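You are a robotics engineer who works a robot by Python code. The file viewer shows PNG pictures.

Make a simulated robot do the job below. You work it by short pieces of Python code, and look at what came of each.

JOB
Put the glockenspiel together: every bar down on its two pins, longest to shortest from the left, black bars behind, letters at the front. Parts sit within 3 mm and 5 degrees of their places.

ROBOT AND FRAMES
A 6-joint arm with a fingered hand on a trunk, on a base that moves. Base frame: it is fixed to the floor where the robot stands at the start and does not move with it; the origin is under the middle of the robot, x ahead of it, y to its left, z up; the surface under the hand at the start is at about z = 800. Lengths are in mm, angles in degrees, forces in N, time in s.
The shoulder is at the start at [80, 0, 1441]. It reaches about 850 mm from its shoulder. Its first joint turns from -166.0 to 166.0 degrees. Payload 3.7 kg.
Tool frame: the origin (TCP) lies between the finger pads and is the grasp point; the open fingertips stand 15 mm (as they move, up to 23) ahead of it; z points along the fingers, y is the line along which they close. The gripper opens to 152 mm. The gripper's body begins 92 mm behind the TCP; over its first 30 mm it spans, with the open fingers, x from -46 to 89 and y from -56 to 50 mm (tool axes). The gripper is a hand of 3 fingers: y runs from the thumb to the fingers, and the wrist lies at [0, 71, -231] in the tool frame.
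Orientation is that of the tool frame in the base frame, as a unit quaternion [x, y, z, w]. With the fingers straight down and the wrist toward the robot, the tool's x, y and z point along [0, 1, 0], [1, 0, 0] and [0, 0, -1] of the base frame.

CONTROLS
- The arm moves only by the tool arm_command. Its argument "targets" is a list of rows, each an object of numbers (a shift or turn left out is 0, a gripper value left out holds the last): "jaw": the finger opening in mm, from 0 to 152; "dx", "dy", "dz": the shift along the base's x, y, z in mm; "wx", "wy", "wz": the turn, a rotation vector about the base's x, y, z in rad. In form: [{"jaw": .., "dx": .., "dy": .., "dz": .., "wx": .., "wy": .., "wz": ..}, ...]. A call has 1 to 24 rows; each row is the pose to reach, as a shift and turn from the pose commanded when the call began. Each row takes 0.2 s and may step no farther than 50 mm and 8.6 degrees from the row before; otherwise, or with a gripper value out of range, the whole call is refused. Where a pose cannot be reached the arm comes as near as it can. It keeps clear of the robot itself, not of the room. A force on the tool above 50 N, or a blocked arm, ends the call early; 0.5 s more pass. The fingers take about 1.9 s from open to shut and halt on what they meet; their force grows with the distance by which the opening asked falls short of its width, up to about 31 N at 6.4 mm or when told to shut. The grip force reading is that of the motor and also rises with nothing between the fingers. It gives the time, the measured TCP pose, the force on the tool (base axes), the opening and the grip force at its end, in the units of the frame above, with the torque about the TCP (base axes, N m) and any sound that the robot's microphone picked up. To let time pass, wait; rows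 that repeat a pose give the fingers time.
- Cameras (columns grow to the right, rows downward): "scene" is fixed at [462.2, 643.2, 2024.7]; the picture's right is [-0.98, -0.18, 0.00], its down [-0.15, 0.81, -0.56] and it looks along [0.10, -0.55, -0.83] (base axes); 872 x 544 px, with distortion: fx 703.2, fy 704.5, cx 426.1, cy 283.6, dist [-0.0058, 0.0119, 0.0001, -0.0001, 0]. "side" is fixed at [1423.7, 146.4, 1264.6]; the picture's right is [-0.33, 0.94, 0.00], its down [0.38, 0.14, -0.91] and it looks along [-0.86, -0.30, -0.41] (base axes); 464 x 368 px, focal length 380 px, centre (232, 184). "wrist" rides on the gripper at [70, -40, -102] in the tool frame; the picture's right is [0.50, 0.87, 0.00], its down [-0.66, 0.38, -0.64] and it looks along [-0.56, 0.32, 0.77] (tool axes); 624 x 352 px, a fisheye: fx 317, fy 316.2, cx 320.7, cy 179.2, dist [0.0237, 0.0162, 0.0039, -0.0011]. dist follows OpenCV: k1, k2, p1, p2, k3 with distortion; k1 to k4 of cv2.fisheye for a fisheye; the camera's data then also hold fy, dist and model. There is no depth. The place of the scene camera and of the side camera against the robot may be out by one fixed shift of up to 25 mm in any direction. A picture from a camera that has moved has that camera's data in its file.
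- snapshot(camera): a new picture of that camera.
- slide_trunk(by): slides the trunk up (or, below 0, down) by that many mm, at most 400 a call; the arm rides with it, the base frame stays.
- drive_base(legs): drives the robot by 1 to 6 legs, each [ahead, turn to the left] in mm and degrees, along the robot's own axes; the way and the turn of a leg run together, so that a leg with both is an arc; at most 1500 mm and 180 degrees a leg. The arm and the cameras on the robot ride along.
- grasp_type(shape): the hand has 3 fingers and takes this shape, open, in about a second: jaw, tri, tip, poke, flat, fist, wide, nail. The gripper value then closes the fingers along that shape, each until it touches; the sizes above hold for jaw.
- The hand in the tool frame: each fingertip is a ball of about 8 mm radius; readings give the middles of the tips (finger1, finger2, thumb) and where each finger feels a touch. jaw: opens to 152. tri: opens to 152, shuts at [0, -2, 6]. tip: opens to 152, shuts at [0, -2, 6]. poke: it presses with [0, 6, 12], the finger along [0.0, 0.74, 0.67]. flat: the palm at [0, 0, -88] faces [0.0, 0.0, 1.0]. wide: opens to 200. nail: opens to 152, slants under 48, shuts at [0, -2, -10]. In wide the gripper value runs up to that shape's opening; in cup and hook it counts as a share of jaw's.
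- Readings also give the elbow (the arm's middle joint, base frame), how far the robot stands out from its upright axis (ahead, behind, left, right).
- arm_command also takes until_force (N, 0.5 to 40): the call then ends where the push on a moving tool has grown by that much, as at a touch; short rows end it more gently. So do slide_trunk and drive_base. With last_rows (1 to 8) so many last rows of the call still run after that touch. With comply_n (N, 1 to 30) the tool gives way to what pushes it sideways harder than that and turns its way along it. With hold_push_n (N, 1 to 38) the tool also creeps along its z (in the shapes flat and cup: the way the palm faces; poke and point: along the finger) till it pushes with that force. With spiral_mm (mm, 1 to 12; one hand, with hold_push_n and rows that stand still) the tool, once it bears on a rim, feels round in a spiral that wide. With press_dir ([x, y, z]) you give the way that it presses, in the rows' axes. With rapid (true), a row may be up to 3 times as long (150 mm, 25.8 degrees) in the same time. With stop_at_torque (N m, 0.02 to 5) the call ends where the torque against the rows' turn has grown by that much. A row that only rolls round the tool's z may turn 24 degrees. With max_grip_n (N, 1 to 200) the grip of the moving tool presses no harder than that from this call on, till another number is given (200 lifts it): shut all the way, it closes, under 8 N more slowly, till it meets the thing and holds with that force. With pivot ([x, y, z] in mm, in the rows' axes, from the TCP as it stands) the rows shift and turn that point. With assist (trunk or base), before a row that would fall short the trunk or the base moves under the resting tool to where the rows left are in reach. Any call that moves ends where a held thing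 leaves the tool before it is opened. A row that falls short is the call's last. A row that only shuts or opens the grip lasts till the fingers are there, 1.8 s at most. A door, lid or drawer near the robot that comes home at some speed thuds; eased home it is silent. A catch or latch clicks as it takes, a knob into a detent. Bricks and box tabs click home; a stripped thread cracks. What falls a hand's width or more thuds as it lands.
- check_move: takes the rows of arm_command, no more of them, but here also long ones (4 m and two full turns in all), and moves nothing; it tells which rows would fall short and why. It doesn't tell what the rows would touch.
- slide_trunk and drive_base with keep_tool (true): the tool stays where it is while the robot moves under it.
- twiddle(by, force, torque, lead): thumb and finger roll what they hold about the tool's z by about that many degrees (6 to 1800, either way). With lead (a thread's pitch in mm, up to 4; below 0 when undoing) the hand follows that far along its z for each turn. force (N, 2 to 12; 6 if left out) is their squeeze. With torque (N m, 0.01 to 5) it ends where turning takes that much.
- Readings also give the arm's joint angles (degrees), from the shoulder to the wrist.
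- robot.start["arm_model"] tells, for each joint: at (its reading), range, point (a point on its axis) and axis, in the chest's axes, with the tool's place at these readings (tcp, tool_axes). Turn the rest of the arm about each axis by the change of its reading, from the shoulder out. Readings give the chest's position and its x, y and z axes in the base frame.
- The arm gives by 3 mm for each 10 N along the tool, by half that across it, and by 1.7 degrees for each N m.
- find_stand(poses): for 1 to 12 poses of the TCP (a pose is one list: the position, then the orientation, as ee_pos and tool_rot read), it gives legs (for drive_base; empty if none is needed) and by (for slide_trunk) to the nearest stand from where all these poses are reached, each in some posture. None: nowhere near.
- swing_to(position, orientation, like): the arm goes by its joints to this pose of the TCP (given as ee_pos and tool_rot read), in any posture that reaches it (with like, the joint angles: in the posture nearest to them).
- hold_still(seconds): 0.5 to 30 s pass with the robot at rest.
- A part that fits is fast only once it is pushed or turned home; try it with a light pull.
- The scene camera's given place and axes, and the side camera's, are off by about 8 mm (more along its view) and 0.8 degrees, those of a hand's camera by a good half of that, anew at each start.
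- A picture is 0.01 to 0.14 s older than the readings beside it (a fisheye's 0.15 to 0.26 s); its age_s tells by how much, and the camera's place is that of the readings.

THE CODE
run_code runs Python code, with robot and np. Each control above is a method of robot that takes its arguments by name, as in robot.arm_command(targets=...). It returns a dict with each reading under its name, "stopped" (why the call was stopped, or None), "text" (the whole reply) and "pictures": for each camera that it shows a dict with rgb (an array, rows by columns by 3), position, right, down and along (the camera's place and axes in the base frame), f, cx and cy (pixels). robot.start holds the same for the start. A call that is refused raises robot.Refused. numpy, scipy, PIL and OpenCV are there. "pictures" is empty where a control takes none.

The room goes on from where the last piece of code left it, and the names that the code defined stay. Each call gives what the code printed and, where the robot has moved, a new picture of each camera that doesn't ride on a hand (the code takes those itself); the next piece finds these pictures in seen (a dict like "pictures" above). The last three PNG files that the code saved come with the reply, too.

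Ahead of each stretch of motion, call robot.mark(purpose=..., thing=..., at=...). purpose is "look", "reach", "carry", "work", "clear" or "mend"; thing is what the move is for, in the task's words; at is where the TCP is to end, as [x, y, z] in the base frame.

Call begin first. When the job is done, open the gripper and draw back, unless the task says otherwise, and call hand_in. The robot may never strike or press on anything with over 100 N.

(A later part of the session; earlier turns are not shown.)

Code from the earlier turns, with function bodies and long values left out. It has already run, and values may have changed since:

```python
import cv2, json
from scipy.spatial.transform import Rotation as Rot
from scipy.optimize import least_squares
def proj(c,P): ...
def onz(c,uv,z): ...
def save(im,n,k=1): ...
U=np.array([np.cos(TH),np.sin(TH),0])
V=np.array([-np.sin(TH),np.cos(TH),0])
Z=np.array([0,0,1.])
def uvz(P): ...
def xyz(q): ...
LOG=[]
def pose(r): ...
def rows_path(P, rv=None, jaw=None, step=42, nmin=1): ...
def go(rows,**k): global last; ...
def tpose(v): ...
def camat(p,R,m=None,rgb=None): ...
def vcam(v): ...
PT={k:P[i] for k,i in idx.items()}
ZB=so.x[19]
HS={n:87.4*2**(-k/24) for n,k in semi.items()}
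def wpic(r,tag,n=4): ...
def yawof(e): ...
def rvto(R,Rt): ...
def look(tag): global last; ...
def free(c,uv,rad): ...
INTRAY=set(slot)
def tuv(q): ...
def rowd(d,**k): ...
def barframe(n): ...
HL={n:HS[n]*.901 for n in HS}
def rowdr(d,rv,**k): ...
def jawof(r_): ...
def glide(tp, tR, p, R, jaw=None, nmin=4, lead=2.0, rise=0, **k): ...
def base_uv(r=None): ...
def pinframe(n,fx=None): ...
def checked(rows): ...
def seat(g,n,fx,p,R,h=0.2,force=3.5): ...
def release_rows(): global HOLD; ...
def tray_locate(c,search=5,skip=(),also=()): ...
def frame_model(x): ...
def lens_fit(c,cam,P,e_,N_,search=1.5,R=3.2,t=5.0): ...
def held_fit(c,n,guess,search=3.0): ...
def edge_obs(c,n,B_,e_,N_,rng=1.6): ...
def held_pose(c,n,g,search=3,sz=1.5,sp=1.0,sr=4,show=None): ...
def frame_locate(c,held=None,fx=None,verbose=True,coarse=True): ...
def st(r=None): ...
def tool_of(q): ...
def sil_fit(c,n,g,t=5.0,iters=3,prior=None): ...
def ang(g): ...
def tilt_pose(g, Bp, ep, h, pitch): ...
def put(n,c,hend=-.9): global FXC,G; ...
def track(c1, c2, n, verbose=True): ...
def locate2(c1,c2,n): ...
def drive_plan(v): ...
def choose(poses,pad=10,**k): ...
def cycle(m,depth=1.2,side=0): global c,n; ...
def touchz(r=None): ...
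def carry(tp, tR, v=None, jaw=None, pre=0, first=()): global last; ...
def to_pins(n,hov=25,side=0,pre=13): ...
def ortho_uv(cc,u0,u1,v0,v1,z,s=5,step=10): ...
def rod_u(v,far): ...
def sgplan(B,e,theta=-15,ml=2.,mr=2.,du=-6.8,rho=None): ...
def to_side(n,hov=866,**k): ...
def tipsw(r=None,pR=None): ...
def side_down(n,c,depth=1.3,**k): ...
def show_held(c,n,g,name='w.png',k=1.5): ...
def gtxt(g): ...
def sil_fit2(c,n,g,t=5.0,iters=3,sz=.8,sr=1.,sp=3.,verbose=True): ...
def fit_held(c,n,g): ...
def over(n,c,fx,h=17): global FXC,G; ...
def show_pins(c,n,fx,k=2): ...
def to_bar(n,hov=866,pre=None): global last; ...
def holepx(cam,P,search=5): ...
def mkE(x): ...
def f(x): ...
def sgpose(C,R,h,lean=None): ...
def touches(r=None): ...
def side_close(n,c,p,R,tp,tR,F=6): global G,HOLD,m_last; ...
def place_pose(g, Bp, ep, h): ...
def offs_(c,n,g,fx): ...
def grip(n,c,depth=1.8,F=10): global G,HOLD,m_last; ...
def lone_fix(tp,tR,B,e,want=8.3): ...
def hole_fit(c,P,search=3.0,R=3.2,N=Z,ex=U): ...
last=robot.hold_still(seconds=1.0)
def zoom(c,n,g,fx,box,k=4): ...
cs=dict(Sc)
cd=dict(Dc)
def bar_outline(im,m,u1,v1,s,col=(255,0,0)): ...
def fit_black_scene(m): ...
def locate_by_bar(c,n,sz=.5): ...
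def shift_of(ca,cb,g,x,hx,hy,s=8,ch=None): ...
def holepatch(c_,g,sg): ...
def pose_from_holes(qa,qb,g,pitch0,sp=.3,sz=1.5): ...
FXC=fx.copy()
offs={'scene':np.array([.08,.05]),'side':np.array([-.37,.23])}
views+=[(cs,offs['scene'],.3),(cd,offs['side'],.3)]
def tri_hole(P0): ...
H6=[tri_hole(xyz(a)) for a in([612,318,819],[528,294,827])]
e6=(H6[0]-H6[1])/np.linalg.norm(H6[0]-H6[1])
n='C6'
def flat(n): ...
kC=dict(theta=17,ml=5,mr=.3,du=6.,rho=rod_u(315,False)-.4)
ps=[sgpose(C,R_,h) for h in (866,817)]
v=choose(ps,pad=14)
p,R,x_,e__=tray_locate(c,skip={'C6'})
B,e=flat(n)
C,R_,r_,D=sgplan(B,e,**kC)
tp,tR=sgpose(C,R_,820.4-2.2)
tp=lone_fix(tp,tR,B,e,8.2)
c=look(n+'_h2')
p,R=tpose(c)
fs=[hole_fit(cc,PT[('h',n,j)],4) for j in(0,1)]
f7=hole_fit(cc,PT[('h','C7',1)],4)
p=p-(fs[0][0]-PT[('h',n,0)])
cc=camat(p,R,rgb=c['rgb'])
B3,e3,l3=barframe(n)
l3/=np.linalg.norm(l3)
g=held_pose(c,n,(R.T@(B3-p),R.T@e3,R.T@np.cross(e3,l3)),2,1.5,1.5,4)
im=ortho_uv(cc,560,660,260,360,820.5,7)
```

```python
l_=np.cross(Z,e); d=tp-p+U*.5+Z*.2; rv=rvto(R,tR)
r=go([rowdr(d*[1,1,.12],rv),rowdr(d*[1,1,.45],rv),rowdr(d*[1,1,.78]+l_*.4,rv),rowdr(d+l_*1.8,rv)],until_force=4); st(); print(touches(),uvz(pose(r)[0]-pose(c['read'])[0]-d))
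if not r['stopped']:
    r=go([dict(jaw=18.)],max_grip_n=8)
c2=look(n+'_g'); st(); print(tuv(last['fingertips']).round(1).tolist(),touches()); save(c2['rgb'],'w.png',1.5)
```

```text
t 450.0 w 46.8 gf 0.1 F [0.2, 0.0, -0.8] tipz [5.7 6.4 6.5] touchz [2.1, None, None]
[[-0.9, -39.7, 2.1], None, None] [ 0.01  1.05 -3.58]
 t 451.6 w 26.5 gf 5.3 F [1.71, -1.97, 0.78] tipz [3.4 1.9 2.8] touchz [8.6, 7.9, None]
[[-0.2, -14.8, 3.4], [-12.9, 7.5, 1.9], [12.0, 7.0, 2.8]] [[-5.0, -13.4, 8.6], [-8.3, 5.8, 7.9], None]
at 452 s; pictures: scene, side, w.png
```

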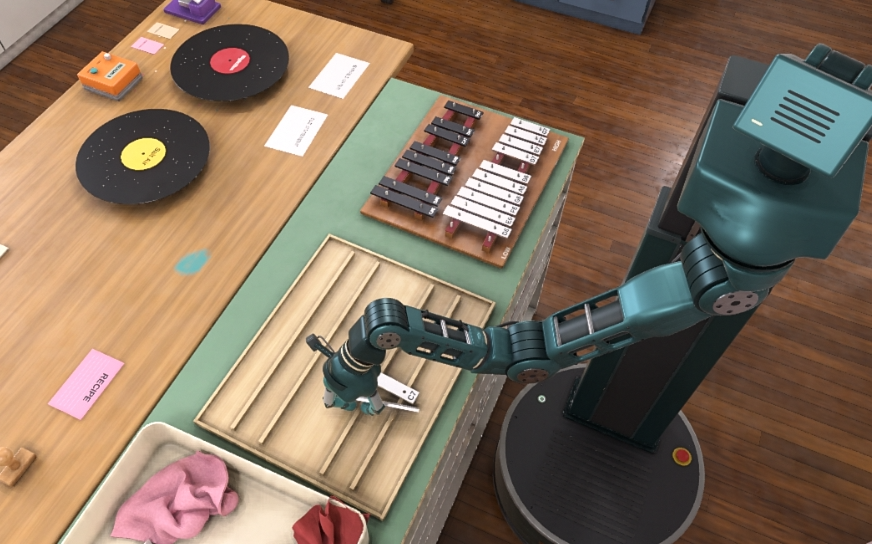

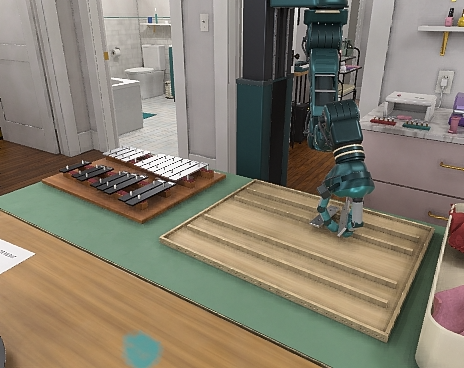

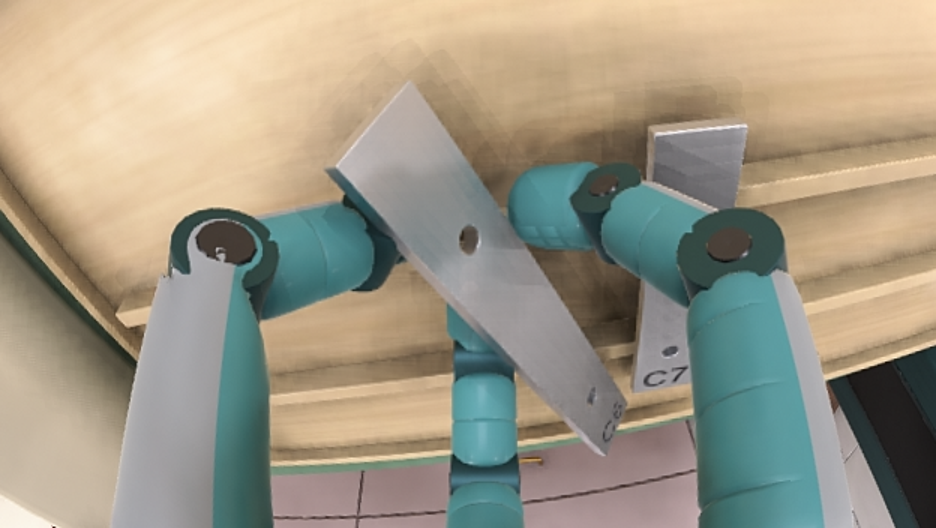

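```python
cam=camat(np.zeros(3),np.eye(3)); pts=np.array([[HL[n],12.5,0],[HL[n],-12.5,0],[-HL[n],12.5,0],[-HL[n],-12.5,0],[43.55,0,0],[-43.55,0,0]]); px=np.array([(337,167),(410,82),(603,455),(626,405),(469,239),(591,396)])/1.5-.17
F0=np.c_[tool_of([1,0,0]),tool_of([0,1,0]),[0,0,-1]]
def mk(x): return F0@x[:3],F0@Rot.from_euler('xyz',x[3:],degrees=True).as_matrix()
s=least_squares(lambda x:(proj(cam,mk(x)[0]+pts@mk(x)[1].T)-px).ravel(),[-30,0,0,55,0,0]); print(s.x.round(1),s.fun.round(1))
p2=p+tpose(c2)[0]-tpose(c)[0]; R2=tpose(c2)[1]; Bt,Ft=mk(s.x); print([uvz(p2+R2@(Bt+Ft@a)).round(1) for a in pts]); print('normal',uvz(R2@Ft[:,2]).round(2),[uvz(t).round(1) for t in tipsw(pR=(p2,R2))])
print(c['read']['ee_pos'],c['read']['joint angles'],c['read']['chest position']); print(last['ee_pos'],last['joint angles'],last['chest position'],d)
```

```text
[-34.2  -0.6   5.3  55.6  -5.1  -1.4] [-0.1 -0.   0.7  0.   0.6  1.   0.2 -1.3 -0.6  0.1 -0.7  0.2]
[array([641.4, 340.6, 844.4]), array([646.1, 327.1, 823.9]), array([489.4, 300.1, 836.5]), array([494.1, 286.6, 815.9]), array([609.8, 324.8, 832.4]), array([525.7, 302.4, 828. ])]
normal [ 0.18 -0.8   0.57] [array([604. , 309.4, 820.2]), array([585.7, 327.2, 822.1]), array([609.7, 333.7, 820.3])]
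[660.8, 155.6, 839.4] [63.2, 43.0, 0.0, 81.0, 12.2, -87.9, 165.2] [105.9, -63.0, 1181.0]
[661.6, 154.0, 824.0] [63.3, 41.8, 0.0, 80.0, 12.2, -85.7, 164.5] [106.0, -63.4, 1181.0] [ -0.18  -1.21 -13.92]
at 452 s; pictures: none, as the robot has not moved
```

```python
lh=R2@tool_of([0,1,0]); lh=lh*[1,1,0]/np.linalg.norm(lh[:2])
robot.mark(purpose='mend',thing='bar C6',at=(pose(last)[0]+lh*15+Z*2).tolist())
r=go([rowd(Z*1.,jaw=64.),rowd(lh*2+Z*2,jaw=64.),rowd(lh*6+Z*2,jaw=64.),rowd(lh*11+Z*2,jaw=64.),rowd(lh*15+Z*2,jaw=64.)]); print(r.get('sound'),touches())
c3=look('C6_m'); st(); print(last['ee_pos'],tuv(last['fingertips']).round(1).tolist(),touches()); save(c3['rgb'],'w.png',1.5)
```

```text
None []
 t 453.7 w 63.5 gf 0.1 F [-0.06, -0.03, -0.49] tipz [5.7 6.3 6. ] touchz []
[660.3, 168.2, 827.0] [[0.6, -39.9, 5.7], [-34.8, 19.4, 6.3], [34.4, 20.3, 6.0]] []
at 454 s; pictures: scene, side, w.png
```

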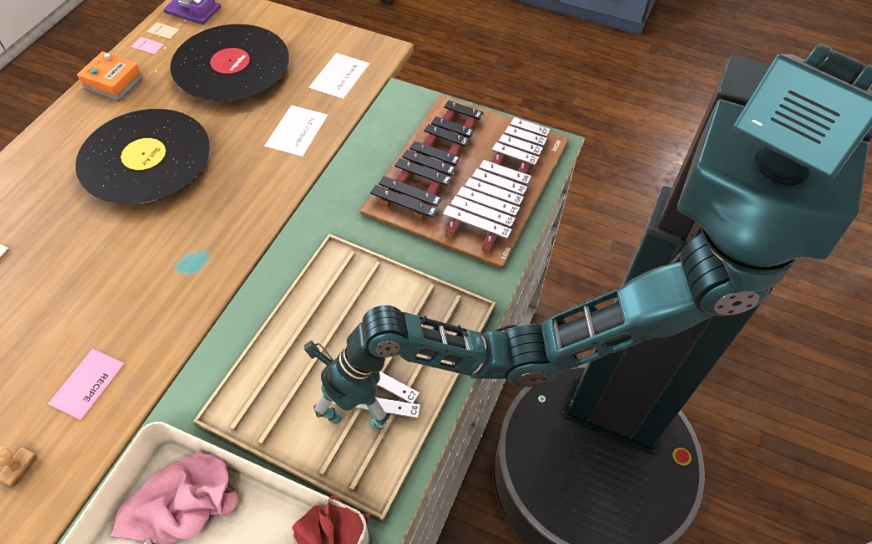

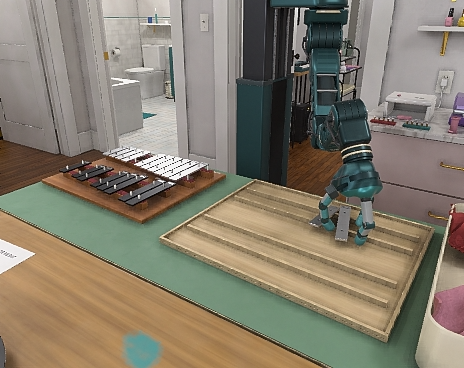

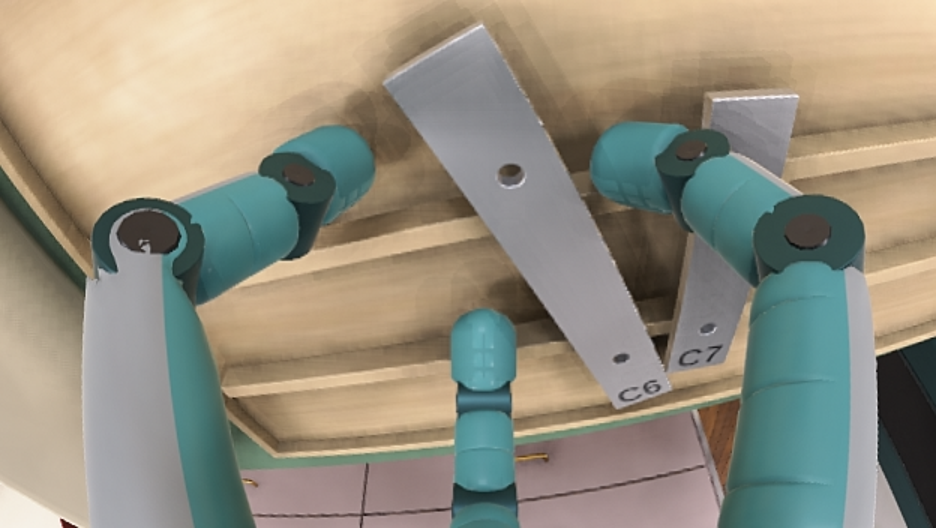

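```python
p3=p+tpose(c3)[0]-tpose(c)[0]; R3=tpose(c3)[1]; cc=camat(p3,R3,rgb=c3['rgb'])
a_,b_=[onz(cc,np.array(q)/1.5-.17,ZB) for q in((511,175),(621,357))]; fs=[hole_fit(cc,q,2) for q in(a_,b_)]; print([(uvz(f[0]).round(1),round(f[2],2)) for f in fs],np.linalg.norm(fs[0][0]-fs[1][0]),HS[n]*.9965)
Bq=(fs[0][0]+fs[1][0])/2; eq=(fs[0][0]-fs[1][0])/np.linalg.norm(fs[0][0]-fs[1][0])
g=held_pose(c3,n,(R3.T@(Bq-p3),R3.T@eq,R3.T@Z),2,3,.2,.3); print(gtxt(g),uvz(p3+R3@g[0]),yawof(R3@g[1])+15.2)
print('tip middles below top',[round(float((g[0]-np.array(t))@g[2]),1) for t in last['fingertips']],[uvz(t).round(1) for t in tipsw(pR=(p3,R3))])
print(robot.check_move(targets=[dict()])['text'],tipsw().round(1))
save(ortho_uv(cc,490,660,250,400,816.3,5),'a.png')
```

```text
[(array([610.2, 327.2, 820.8]), 0.78), (array([526.4, 303.6, 820.8]), 0.85)] 87.01972138012863 87.09410000000001
 held d [ 0.3 -0.1  0.4] rpy [ 0.  -0.1 -0. ] sc [0.78, 0.85] 38 res [ 0.2 -0.4  0.4  0.5] 0.28
B [-31.6 -14.6   6.4] yaw -0.5 pitch 2.5 roll 0.1 [568.63 315.39 821.24] 15.68449832789612
tip middles below top [0.6, -0.2, 2.4] [array([606.7, 300. , 820.7]), array([556.2, 347.2, 821.5]), array([622.3, 367.3, 819. ])]
every row is in reach
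fingertips at the last pose, as now bent (base frame): [[661.0, 129.0, 821.0], [625.0, 189.0, 823.0], [695.0, 190.0, 819.0]] [[661.4 128.3 821.3]
 [625.  187.  822.1]
 [694.1 189.1 819.6]]
at 454 s; pictures: scene, side, a.png
```

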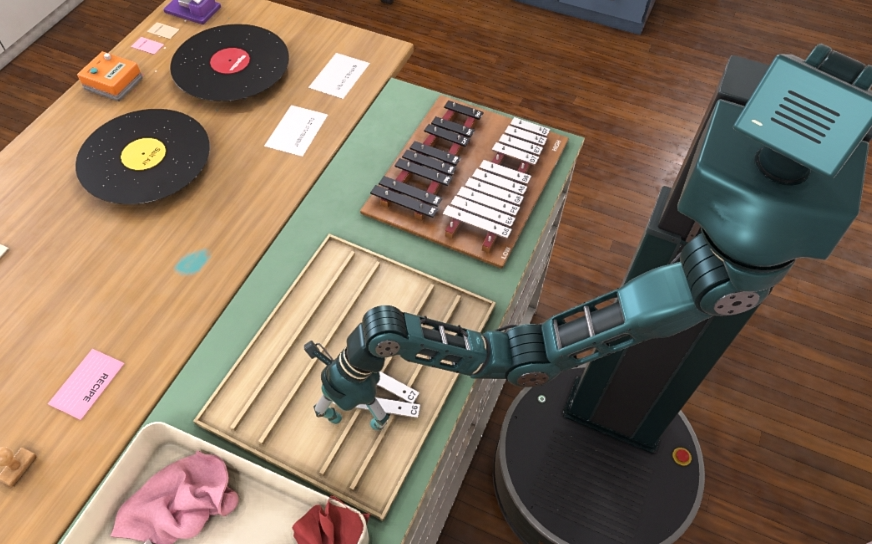

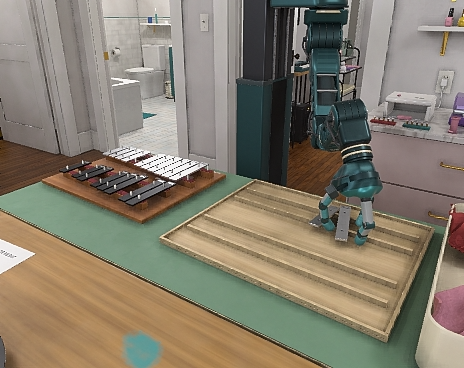

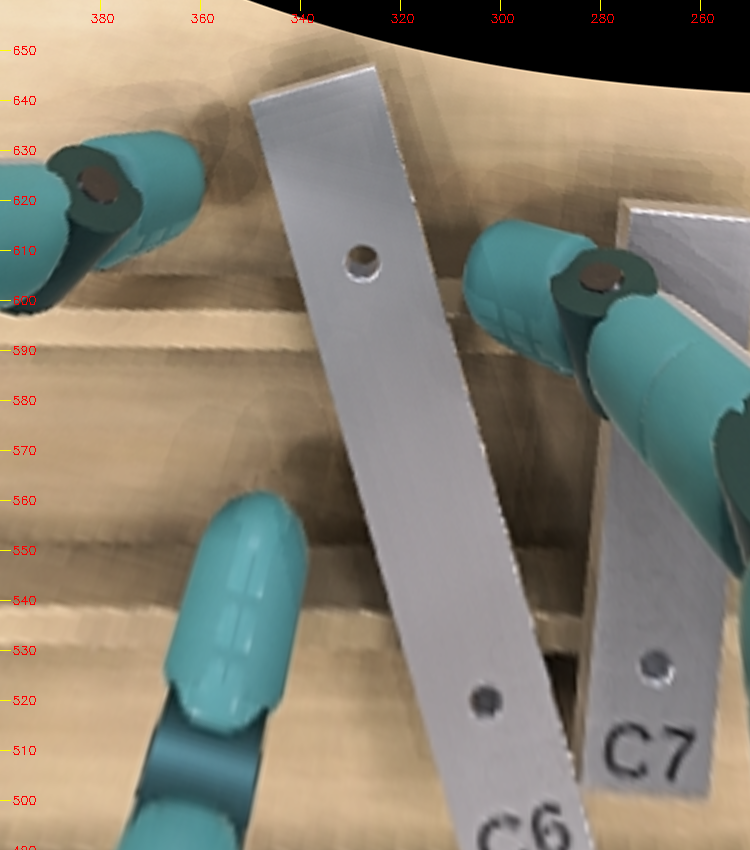

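```python
for j,sg in((0,1),(1,-1)): PT[('h',n,j)]=np.r_[(p3+R3@(g[0]+g[1]*sg*HS[n]*.9965/2))[:2],ZB]
B,e=flat(n); LEAN=0.; C,R_,r_,D=sgplan(B,e,theta=16.6,ml=3,mr=3,du=6.3,rho=593.7); tp,tR=sgpose(C,R_,821.1-2.2); d=tp-p3; rv=rvto(R3,tR); print(uvz(d),np.degrees(rv),r_)
robot.mark(purpose='reach',thing='bar C6',at=tp.tolist())
r=go([rowdr(d*.5,rv*.5,jaw=jawof(r_)),rowdr(d,rv,jaw=jawof(r_))],until_force=4); c4=look('C6_m2'); st()
p4=p3+tpose(c4)[0]-tpose(c3)[0]; R4=tpose(c4)[1]; print(uvz(p4-tp))
g=held_pose(c4,n,(R4.T@(B-p4),R4.T@e,R4.T@Z),3,3,.2,.3); print(gtxt(g),'tip middles below top',[round(float((g[0]-np.array(t))@g[2]),1) for t in last['fingertips']],tuv(last['fingertips']).round(1).tolist())
```

```text
[ 4.83 -5.92 -1.48] [ 0.06 -2.34 -0.48] 31.338229672426237
 t 455.1 w 46.5 gf 0.1 F [0.13, 0.22, 0.0] tipz [6.8 5.4 5.9] touchz []
[-0.72 -0.84  0.72]
 held d [ 0.  -0.1  0.9] rpy [ 0.1 -0.1  0.1] sc [0.88, 0.79] 31 res [ 0.2 -0.5  0.8  0.7] 0.42
B [-33.8  -7.5   4.2] yaw 0.3 pitch 0.6 roll -0.1 tip middles below top [3.0, 1.3, 2.3] [[-0.3, -31.5, 6.8], [-27.6, 15.4, 5.4], [27.5, 16.1, 5.9]]
at 455 s; pictures: scene, side
```

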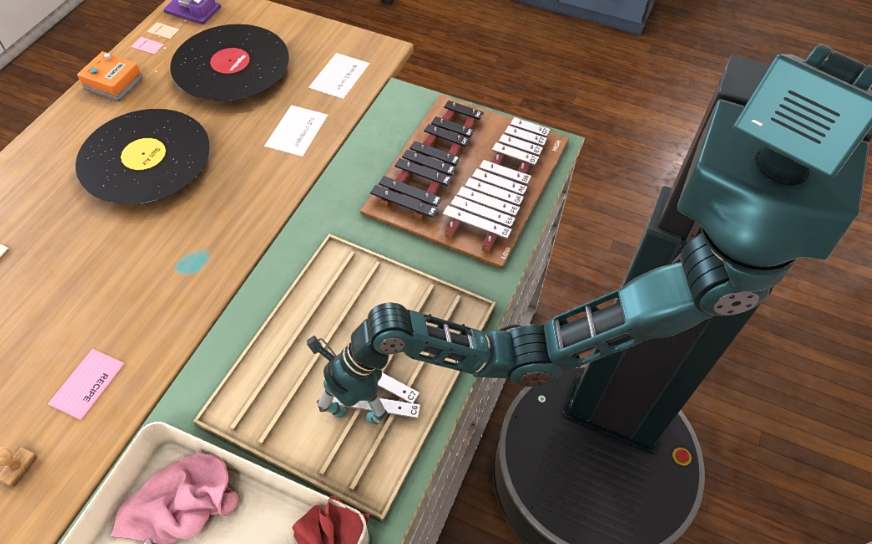

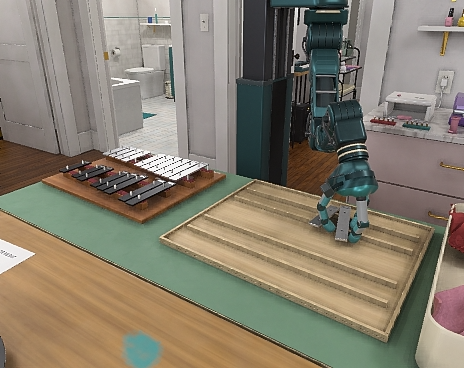

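```python
r=go([dict(jaw=18.)],max_grip_n=7); c5=look('C6_g'); st(); print(tuv(last['fingertips']).round(1).tolist(),touches())
G=held_pose(c5,n,g,4,2,1,1.5); print(gtxt(G),'tip middles below top',[round(float((G[0]-np.array(t))@G[2]),1) for t in last['fingertips']]); show_held(c5,n,G)
```

```text
t 456.9 w 25.7 gf 6.8 F [0.04, -0.01, 0.3] tipz [6.9 4.9 5.1] touchz [6.9, 5.5, 5.8]
[[0.3, -28.3, 6.9], [-15.9, 9.8, 4.9], [16.3, 9.0, 5.1]] [[0.2, -22.9, 6.9], [-17.1, 2.7, 5.5], [16.1, 3.5, 5.8]]
 held d [ 0.7 -1.1  1.3] rpy [ 1.1 -0.5 -1. ] sc [0.78, 0.81] 28 res [-0.1 -0.1  0.2  0.2] 0.22
B [-33.1  -8.6   2.9] yaw -0.8 pitch 1.1 roll 1.0 tip middles below top [4.3, 2.7, 3.4]
at 457 s; pictures: scene, side, w.png
```

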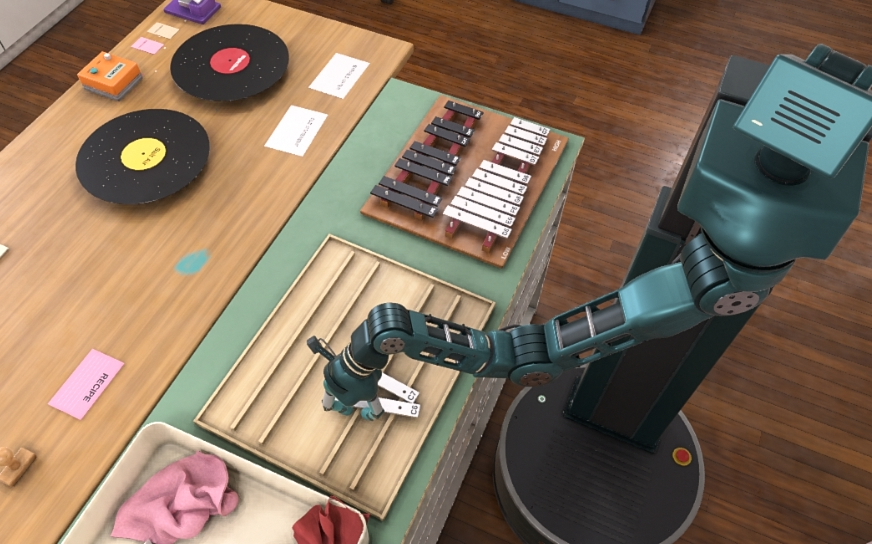

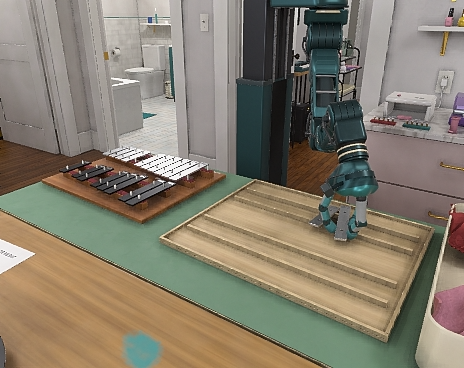

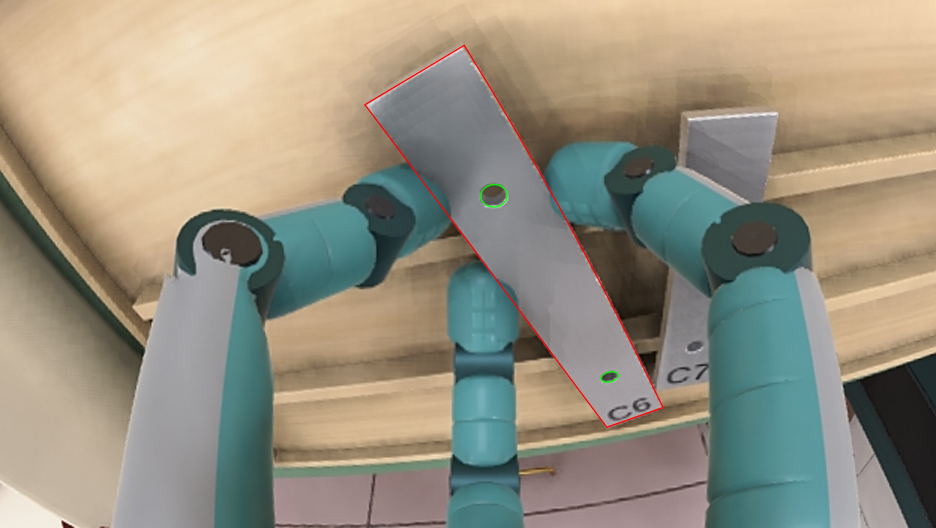

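```python
HOLD=n; m_last=n; INTRAY.discard(n); ROLL=-9.
robot.mark(purpose='carry',thing='bar '+n,at=place_pose(G,*pinframe(n),9)[0].tolist())
r=go([rowd(Z*5),rowd(Z*15)]); ca=wpic(last,'C6_l0'); cb=look(n+'_l'); st(); print(tuv(last['fingertips']).round(1).tolist(),touches())
Ga=held_pose(ca,n,G,5,2,4,3); Gb=held_pose(cb,n,Ga,3,2,4,3); print(gtxt(Ga)); print(gtxt(Gb)); show_held(cb,n,Gb)
print([ (a[1]-b[1]).round(2) for a,b in zip(held_fit(cb,n,Gb,1.5),held_fit(ca,n,Gb,1.5))],'tip middles below top',[round(float((Gb[0]-np.array(t))@Gb[2]),1) for t in last['fingertips']])
```

```text
t 458.3 w 26.4 gf 7.0 F [-0.03, 0.29, -0.38] tipz [6.9 5.2 5.3] touchz [7.1, 6.5, 5.5]
[[-1.0, -27.5, 6.9], [-16.8, 10.1, 5.2], [15.3, 9.2, 5.3]] [[-0.5, -21.4, 7.1], [-17.7, 4.3, 6.5], [15.2, 3.5, 5.5]]
 held d [-0.7  0.1 -1.8] rpy [ 1.9 -1.   0.2] sc [0.75, 0.78] 28 res [-0.3  0.   0.8  0.1] 0.29
 held d [-0.6  0.2  0. ] rpy [1.3 1.3 0.2] sc [0.69, 0.77] 28 res [-0.2  0.1  0.5 -0. ] 0.26
B [-33.7  -8.5   4.7] yaw -0.6 pitch 2.1 roll 2.9
B [-34.3  -8.3   4.7] yaw -0.3 pitch 0.8 roll 4.2
[array([-0.21,  0.21]), array([0.54, 1.77])] tip middles below top [1.3, 2.1, 2.6]
at 458 s; pictures: scene, side, w.png
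```

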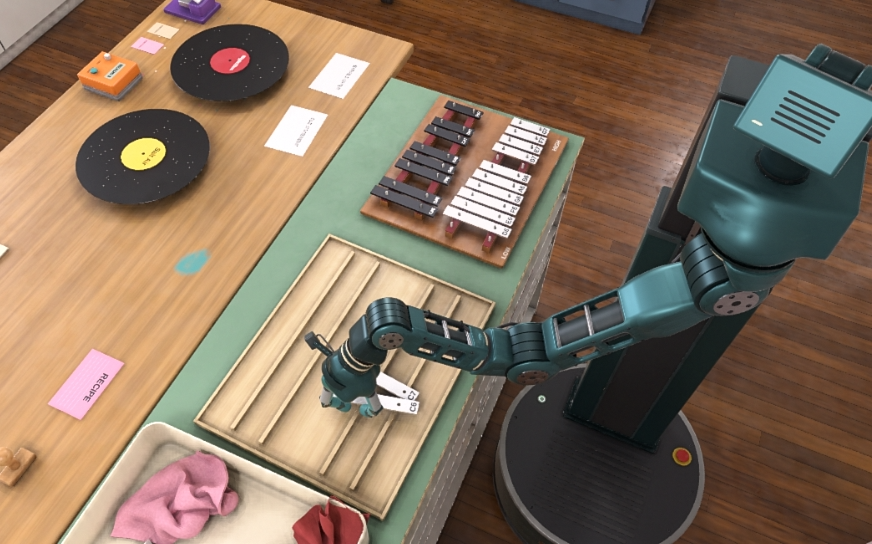

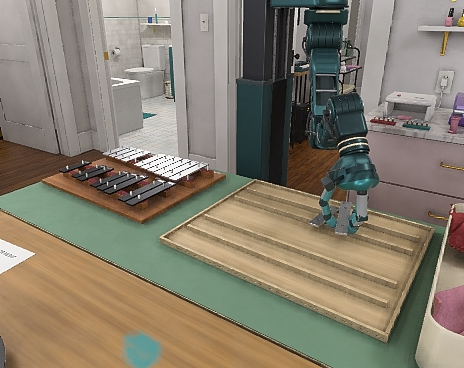

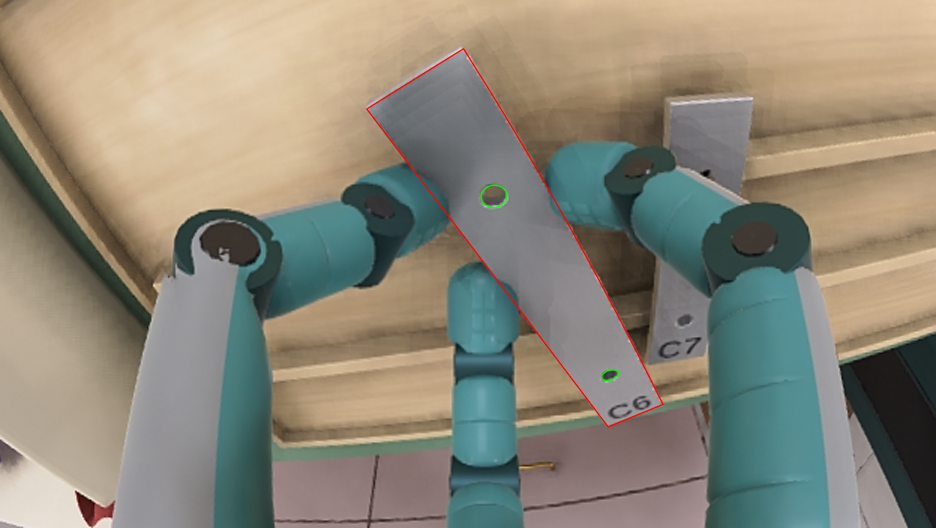

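```python
cam=camat(np.zeros(3),np.eye(3)); h_=HS[n]*.9965/2; fs=held_fit(cb,n,Gb,1.5); G=pose_from_holes(fs[0][1],fs[1][1],(G[0]-G[2]*.7,G[1],G[2]),1.4,sp=.5); print(gtxt(G))
c=to_pins(n,hov=30,side=13,pre=0); st(); print(tuv(last['fingertips']).round(1).tolist())
fs=held_fit(c,n,G,3); print([round(f[2],2) for f in fs]); G=pose_from_holes(fs[0][1],fs[1][1],G,1.4,sp=.7); print(gtxt(G)); g=held_pose(c,n,G,2,1.5,1.5,2); print(gtxt(g))
fx=frame_locate(c,(n,G)); print(c['pres'],offs_(c,n,G,fx)); zoom(c,n,G,fx,(130,600,0,320),3)
```

```text
B [-33.5  -8.6   3.6] yaw -0.6 pitch 1.4 roll 1.0
 touch z [7.1 6.5 5.5] [6.9 4.9 6.4]
 t 461.9 w 26.6 gf 7.0 F [0.27, -0.28, -0.82] tipz [6.9 4.8 4.9] touchz [6.7, 5.1, 6.1]
[[-1.0, -27.5, 6.9], [-17.8, 10.2, 4.8], [15.6, 8.1, 4.9]]
[0.82, 0.58]
B [-33.7  -8.5   4.1] yaw -0.4 pitch 1.6 roll 1.0
 held d [ 0.3 -0.1  0.4] rpy [-0.3 -0.2 -0.2] sc [0.82, 0.56] 19 res [ 0.5 -0.3 -0.7  0.3] 0.5
B [-33.4  -8.5   3.7] yaw -0.6 pitch 1.8 roll 0.7
Traceback (most recent call last):
  File "code165", line 5, in <module>
    fx=frame_locate(c,(n,G)); print(c['pres'],offs_(c,n,G,fx)); zoom(c,n,G,fx,(130,600,0,320),3)
  File "code69", line 74, in frame_locate
    q=proj(cc,(A+U*du+V*dv)[:,None]+Z*np.array([4,8,12])[:,None]); q2=proj(cc,(A+U*du+V*dv+Z*4)[:,None]+V*np.array([-7,7])[:,None])
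               ~^~~~~
ValueError: operands could not be broadcast together with shapes (0,) (3,)
at 462 s; pictures: scene, side
```

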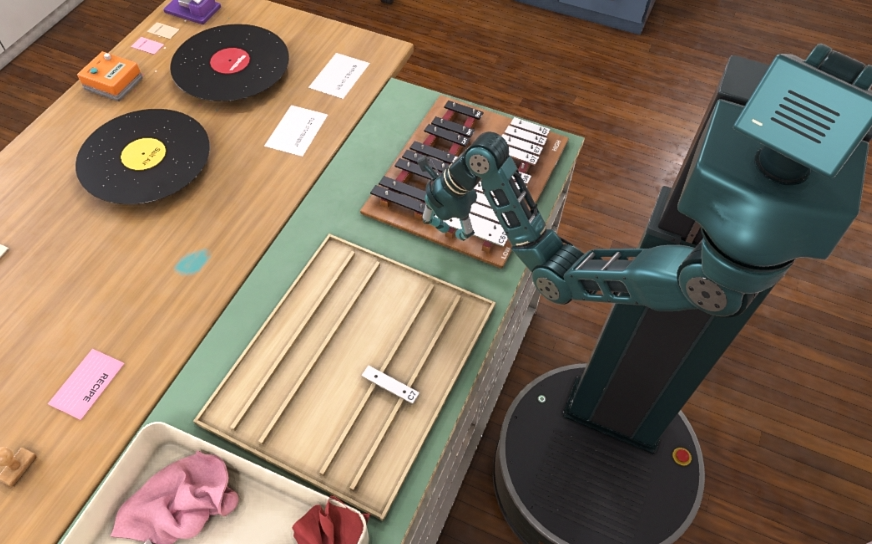

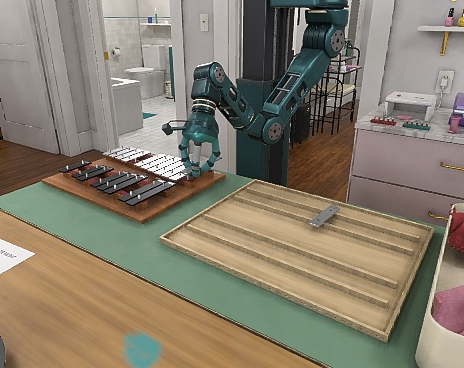

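```python
print(offs_(c,n,G,FXC)); zoom(c,n,G,FXC,(130,620,0,320),3)
```

```text
(array([-2.8 , 11.36, 30.36]), np.float64(0.4))
at 462 s; pictures: w.png
```

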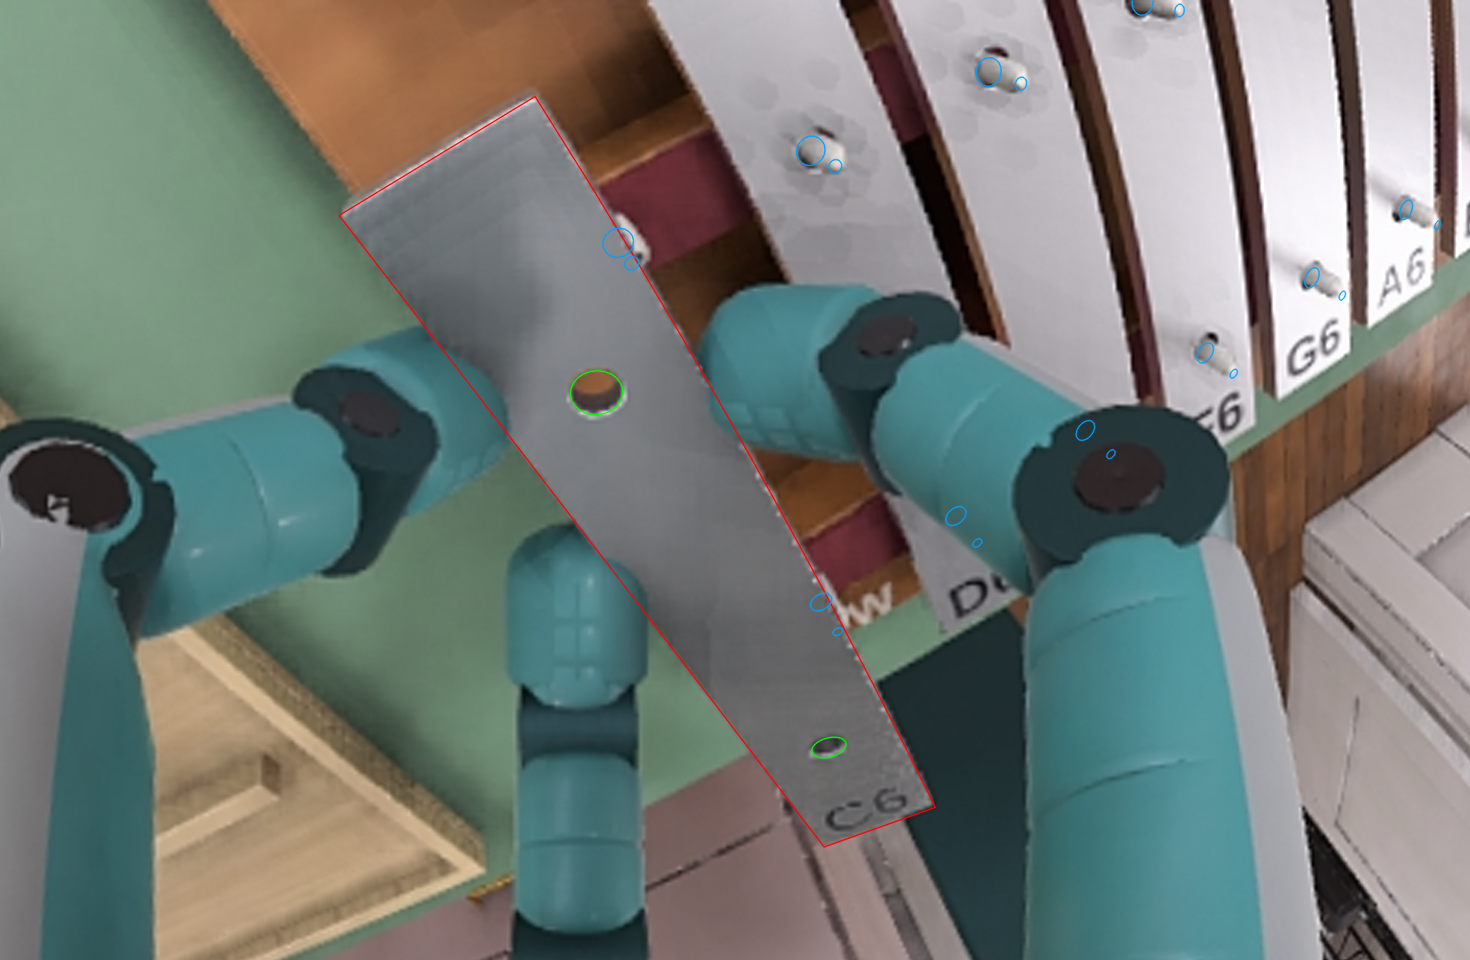

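```python
fx=FXC.copy(); fx[0]+=.4; fx[1]-=.5; c1=c
p,R=tpose(c); tp,tR=place_pose(G,*pinframe(n,fx),19); d=tp-p; t=np.linspace(0,1,20)[:,None]
r=go(checked(rows_path(d*[1,1,0]*(1-(1-t)**3)+d*[0,0,1]*t**2,rvto(R,tR),nmin=3)))
c=look(n+'_f2'); st(); fs=held_fit(c,n,G,2); print([round(f[2],2) for f in fs]); G=pose_from_holes(fs[0][1],fs[1][1],G,1.5,sp=.7); print(gtxt(G),offs_(c,n,G,fx))
def pin_tiles(c,fx,keys,k=14,hw=14):
    cc=vcam(c); Pm,_=frame_model(fx); a=np.linspace(0,2*np.pi,24)[:,None]; out=[]
    for k_ in keys:
        q0=np.round(proj(cc,Pm[k_]+Z*9)).astype(int); im=np.pad(c['rgb'],((40,40),(40,40),(0,0)))[q0[1]-hw+40:q0[1]+hw+40,q0[0]-hw+40:q0[0]+hw+40]
        g_=im.astype(float); lo,hi=np.percentile(g_,[3,99.7]); im=np.clip((g_-lo)/(hi-lo)*255,0,255).astype(np.uint8); im=cv2.resize(im,None,fx=k,fy=k,interpolation=cv2.INTER_CUBIC)
        for zz,rr in((14,1.),(12,2.3),(5,2.3)):
            q=(proj(cc,Pm[k_]+Z*zz+rr*(U*np.cos(a)+V*np.sin(a)))-q0+hw+.5)*k; cv2.polylines(im,[(q*16).astype(np.int32)],True,(0,120,255),1,cv2.LINE_AA,4)
        cv2.putText(im,str(k_),(5,15),0,.5,(255,0,0),1); out.append(im)
    return out
cc=vcam(c); Pm=frame_model(fx)[0]; keys=[k_ for k_ in Pm if k_[1]>0 and np.linalg.norm(Pm[k_]-cc['position'])<230 and free(c,proj(cc,Pm[k_]+Z*12),3) and free(c,proj(cc,Pm[k_]+Z*5),3)]; print(keys)
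T_=pin_tiles(c,fx,keys[:8]); T_+=[T_[0]*0]*(-len(T_)%4); save(np.vstack([np.hstack(T_[i:i+4]) for i in range(0,len(T_),4)]),'a.png'); zoom(c,n,G,fx,(130,620,0,320),2)
```

```text
t 463.5 w 26.4 gf 6.7 F [-0.44, 0.02, -0.63] tipz [6.9 4.8 5.2] touchz [7.4, 4.8, 6.0]
[0.84, 0.61]
B [-33.7  -8.5   4.2] yaw -0.4 pitch 1.5 roll 1.0 (array([ 0.65,  1.24, 17.69]), np.float64(-0.09))
[(0, 1), (1, 1), (1, 2), (0, 3), (1, 3), (0, 4)]
at 464 s; pictures: scene, side, a.png, w.png
```

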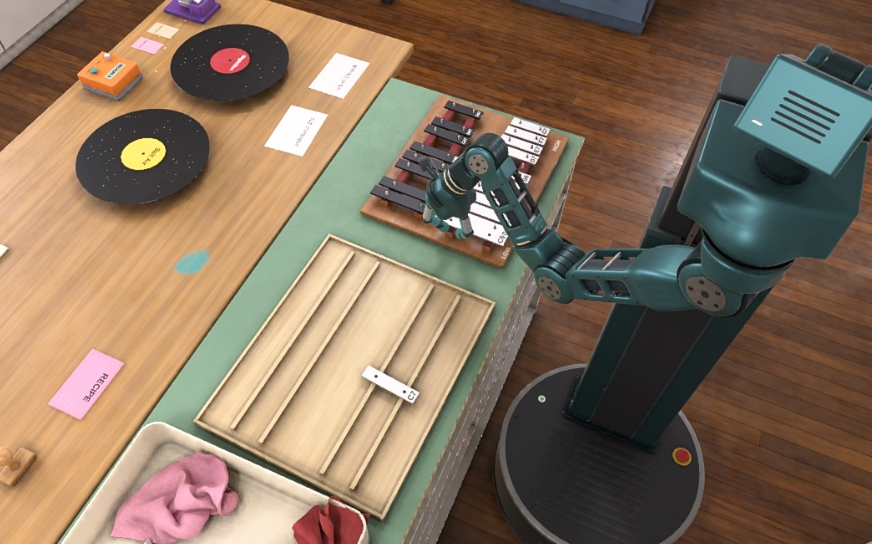

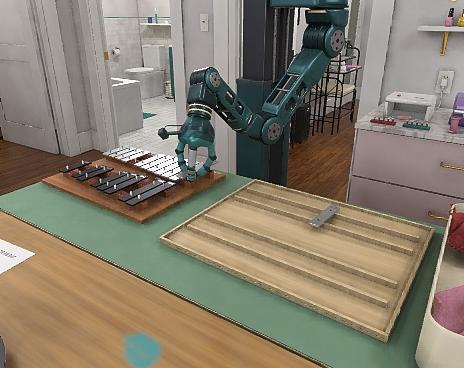

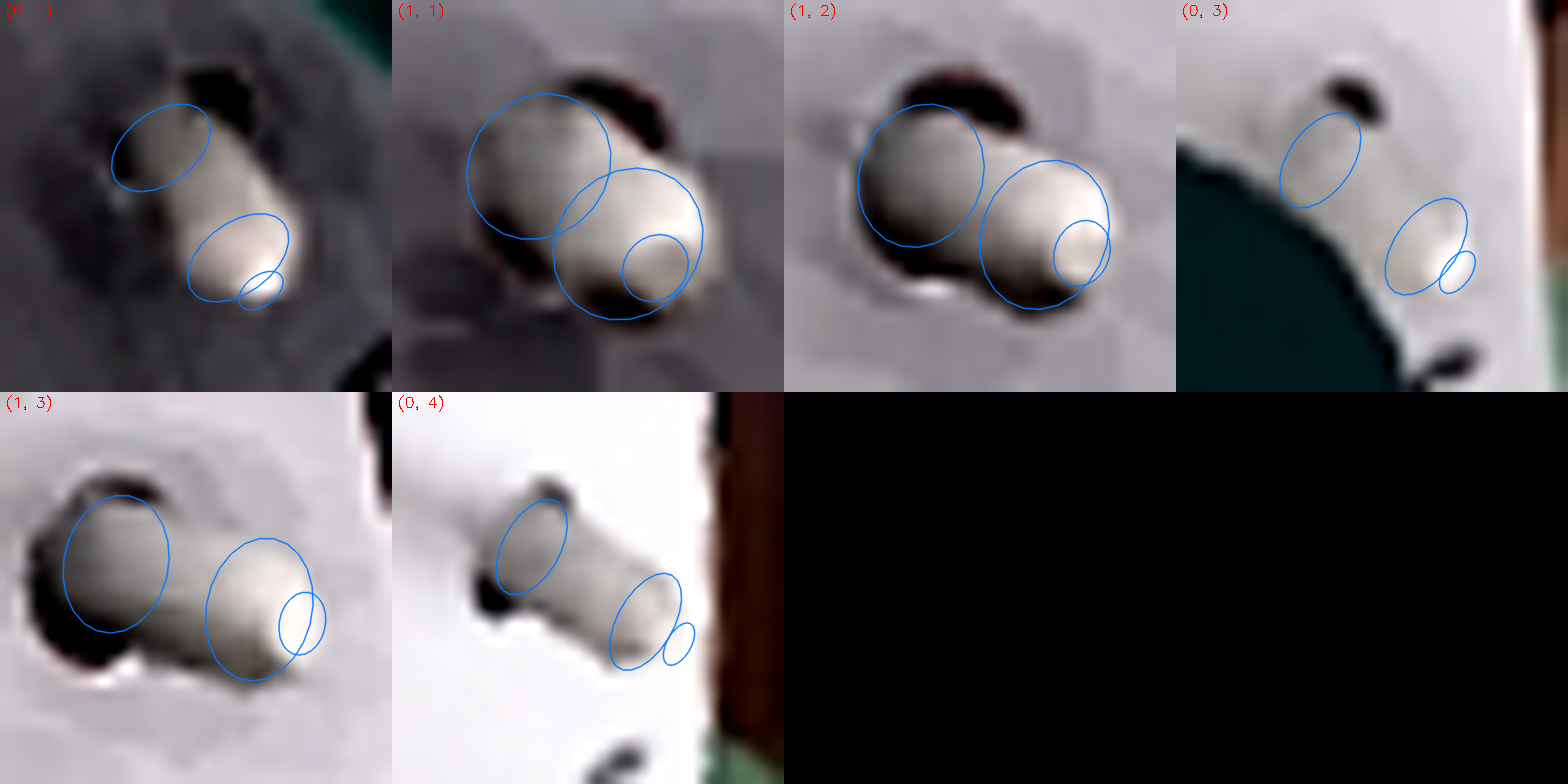

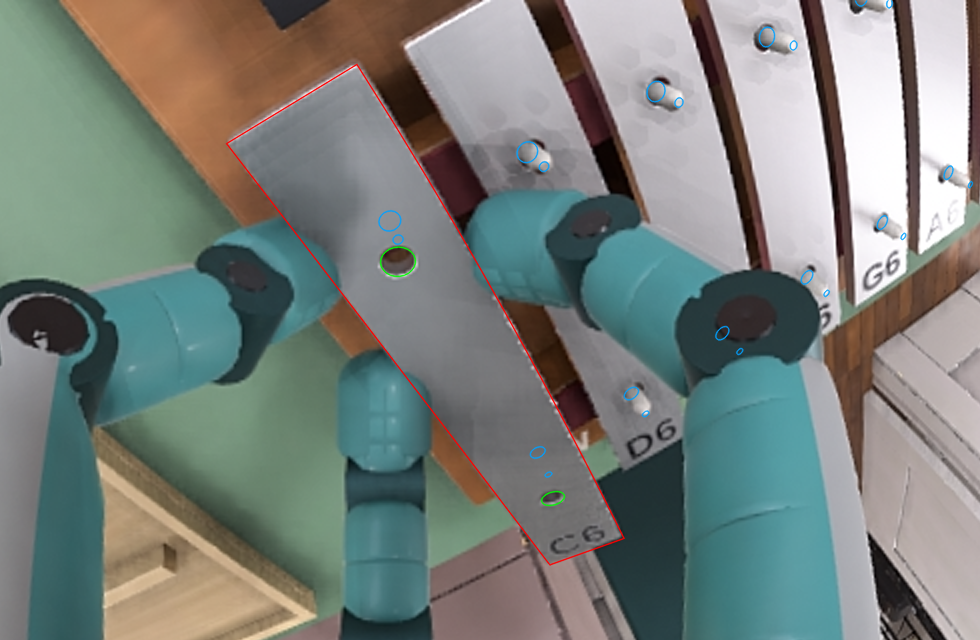

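```python
p,R=tpose(c); r=seat(G,n,fx,p,R,h=7,force=4); c1=c
c=look(n+'_s'); st(); print(tuv(last['fingertips']).round(1).tolist(),touches(),offs_(c,n,G,fx)); zoom(c,n,G,fx,(200,520,0,320),3)
```

```text
STOPPED: stopped in row 3: the force on the tool changed by as much as was asked; the commanded pose now lies on the row's line, as far along as the tool got
 t 465.4 w 26.2 gf 6.9 F [-0.38, 0.01, 0.45] tipz [6.1 5.2 4.9] touchz [6.5, 4.6, 6.4]
[[-0.5, -28.7, 6.1], [-15.6, 9.1, 5.2], [14.7, 9.1, 4.9]] [[-0.1, -21.5, 6.5], [-17.5, 3.1, 4.6], [15.0, 3.1, 6.4]] (array([-0.1 ,  0.78, 10.67]), np.float64(-0.02))
at 465 s; pictures: scene, side, w.png
```

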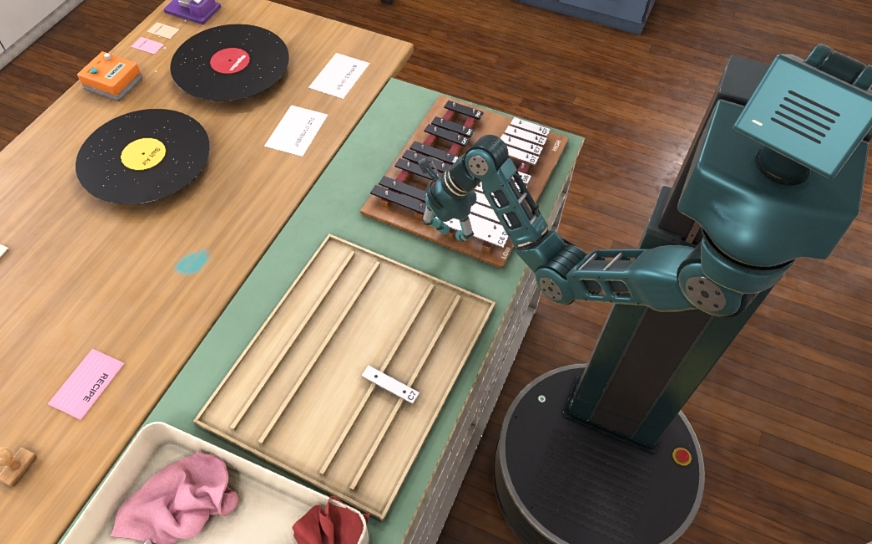

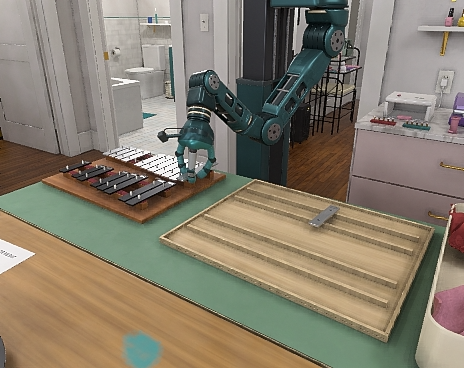

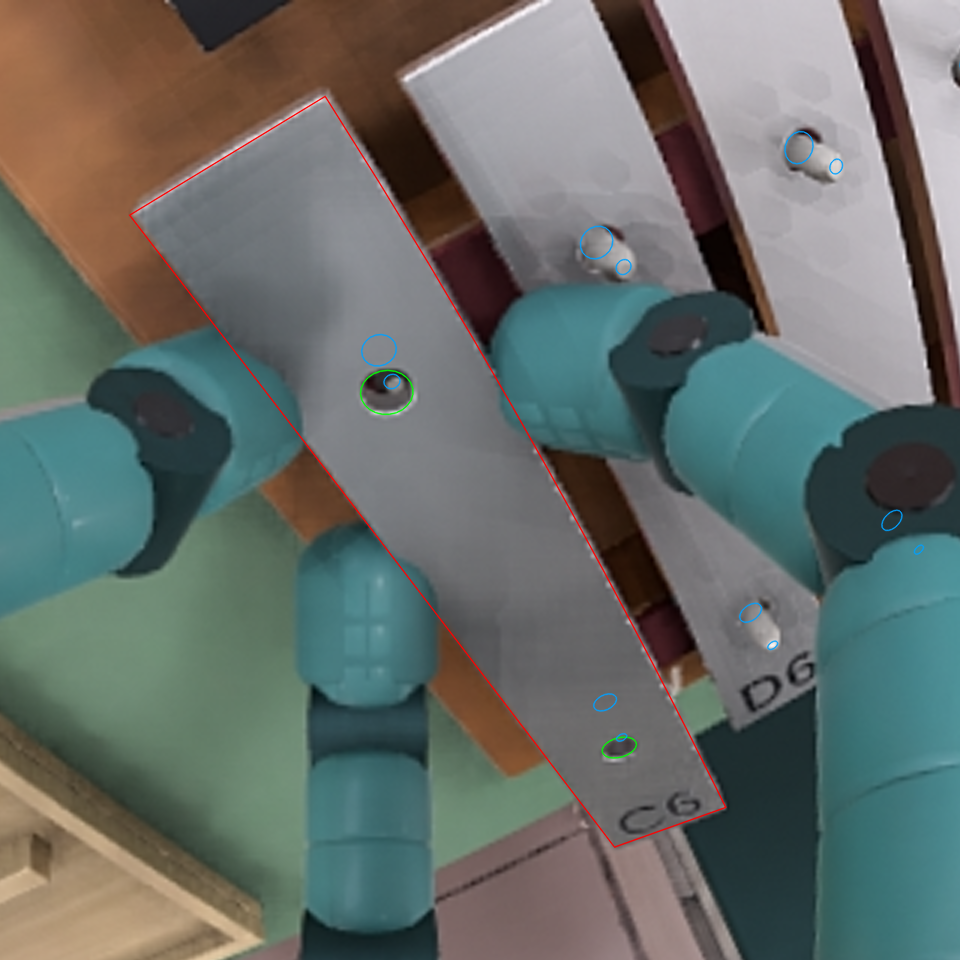

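```python
Bp,ep=pinframe(n,fx); lp=np.cross(Z,ep)
robot.mark(purpose='clear',thing='bar C6',at=(pose(last)[0]-ep*5+Z*20).tolist())
release_rows(); r=go([rowd(-ep*.5-lp*.5,jaw=46.),rowd(-ep*2-lp*1.2,jaw=46.),rowd(-ep*5-lp*1.8+Z*.5,jaw=46.)]); print(r['ft_force'],r.get('sound'),touches())
c=look('C6_r'); st(); print(touches())
p,R=tpose(c); g=(R.T@(Bp+Z*5-p),R.T@ep,R.T@Z); zoom(c,n,g,fx,(170,560,0,320),3)
```

```text
[-0.1, -0.2, -0.5] None []
 t 467.6 w 48.1 gf 0.1 F [0.31, -0.34, -0.43] tipz [6.4 6.7 6.2] touchz []
[]
at 468 s; pictures: scene, side, w.png
```

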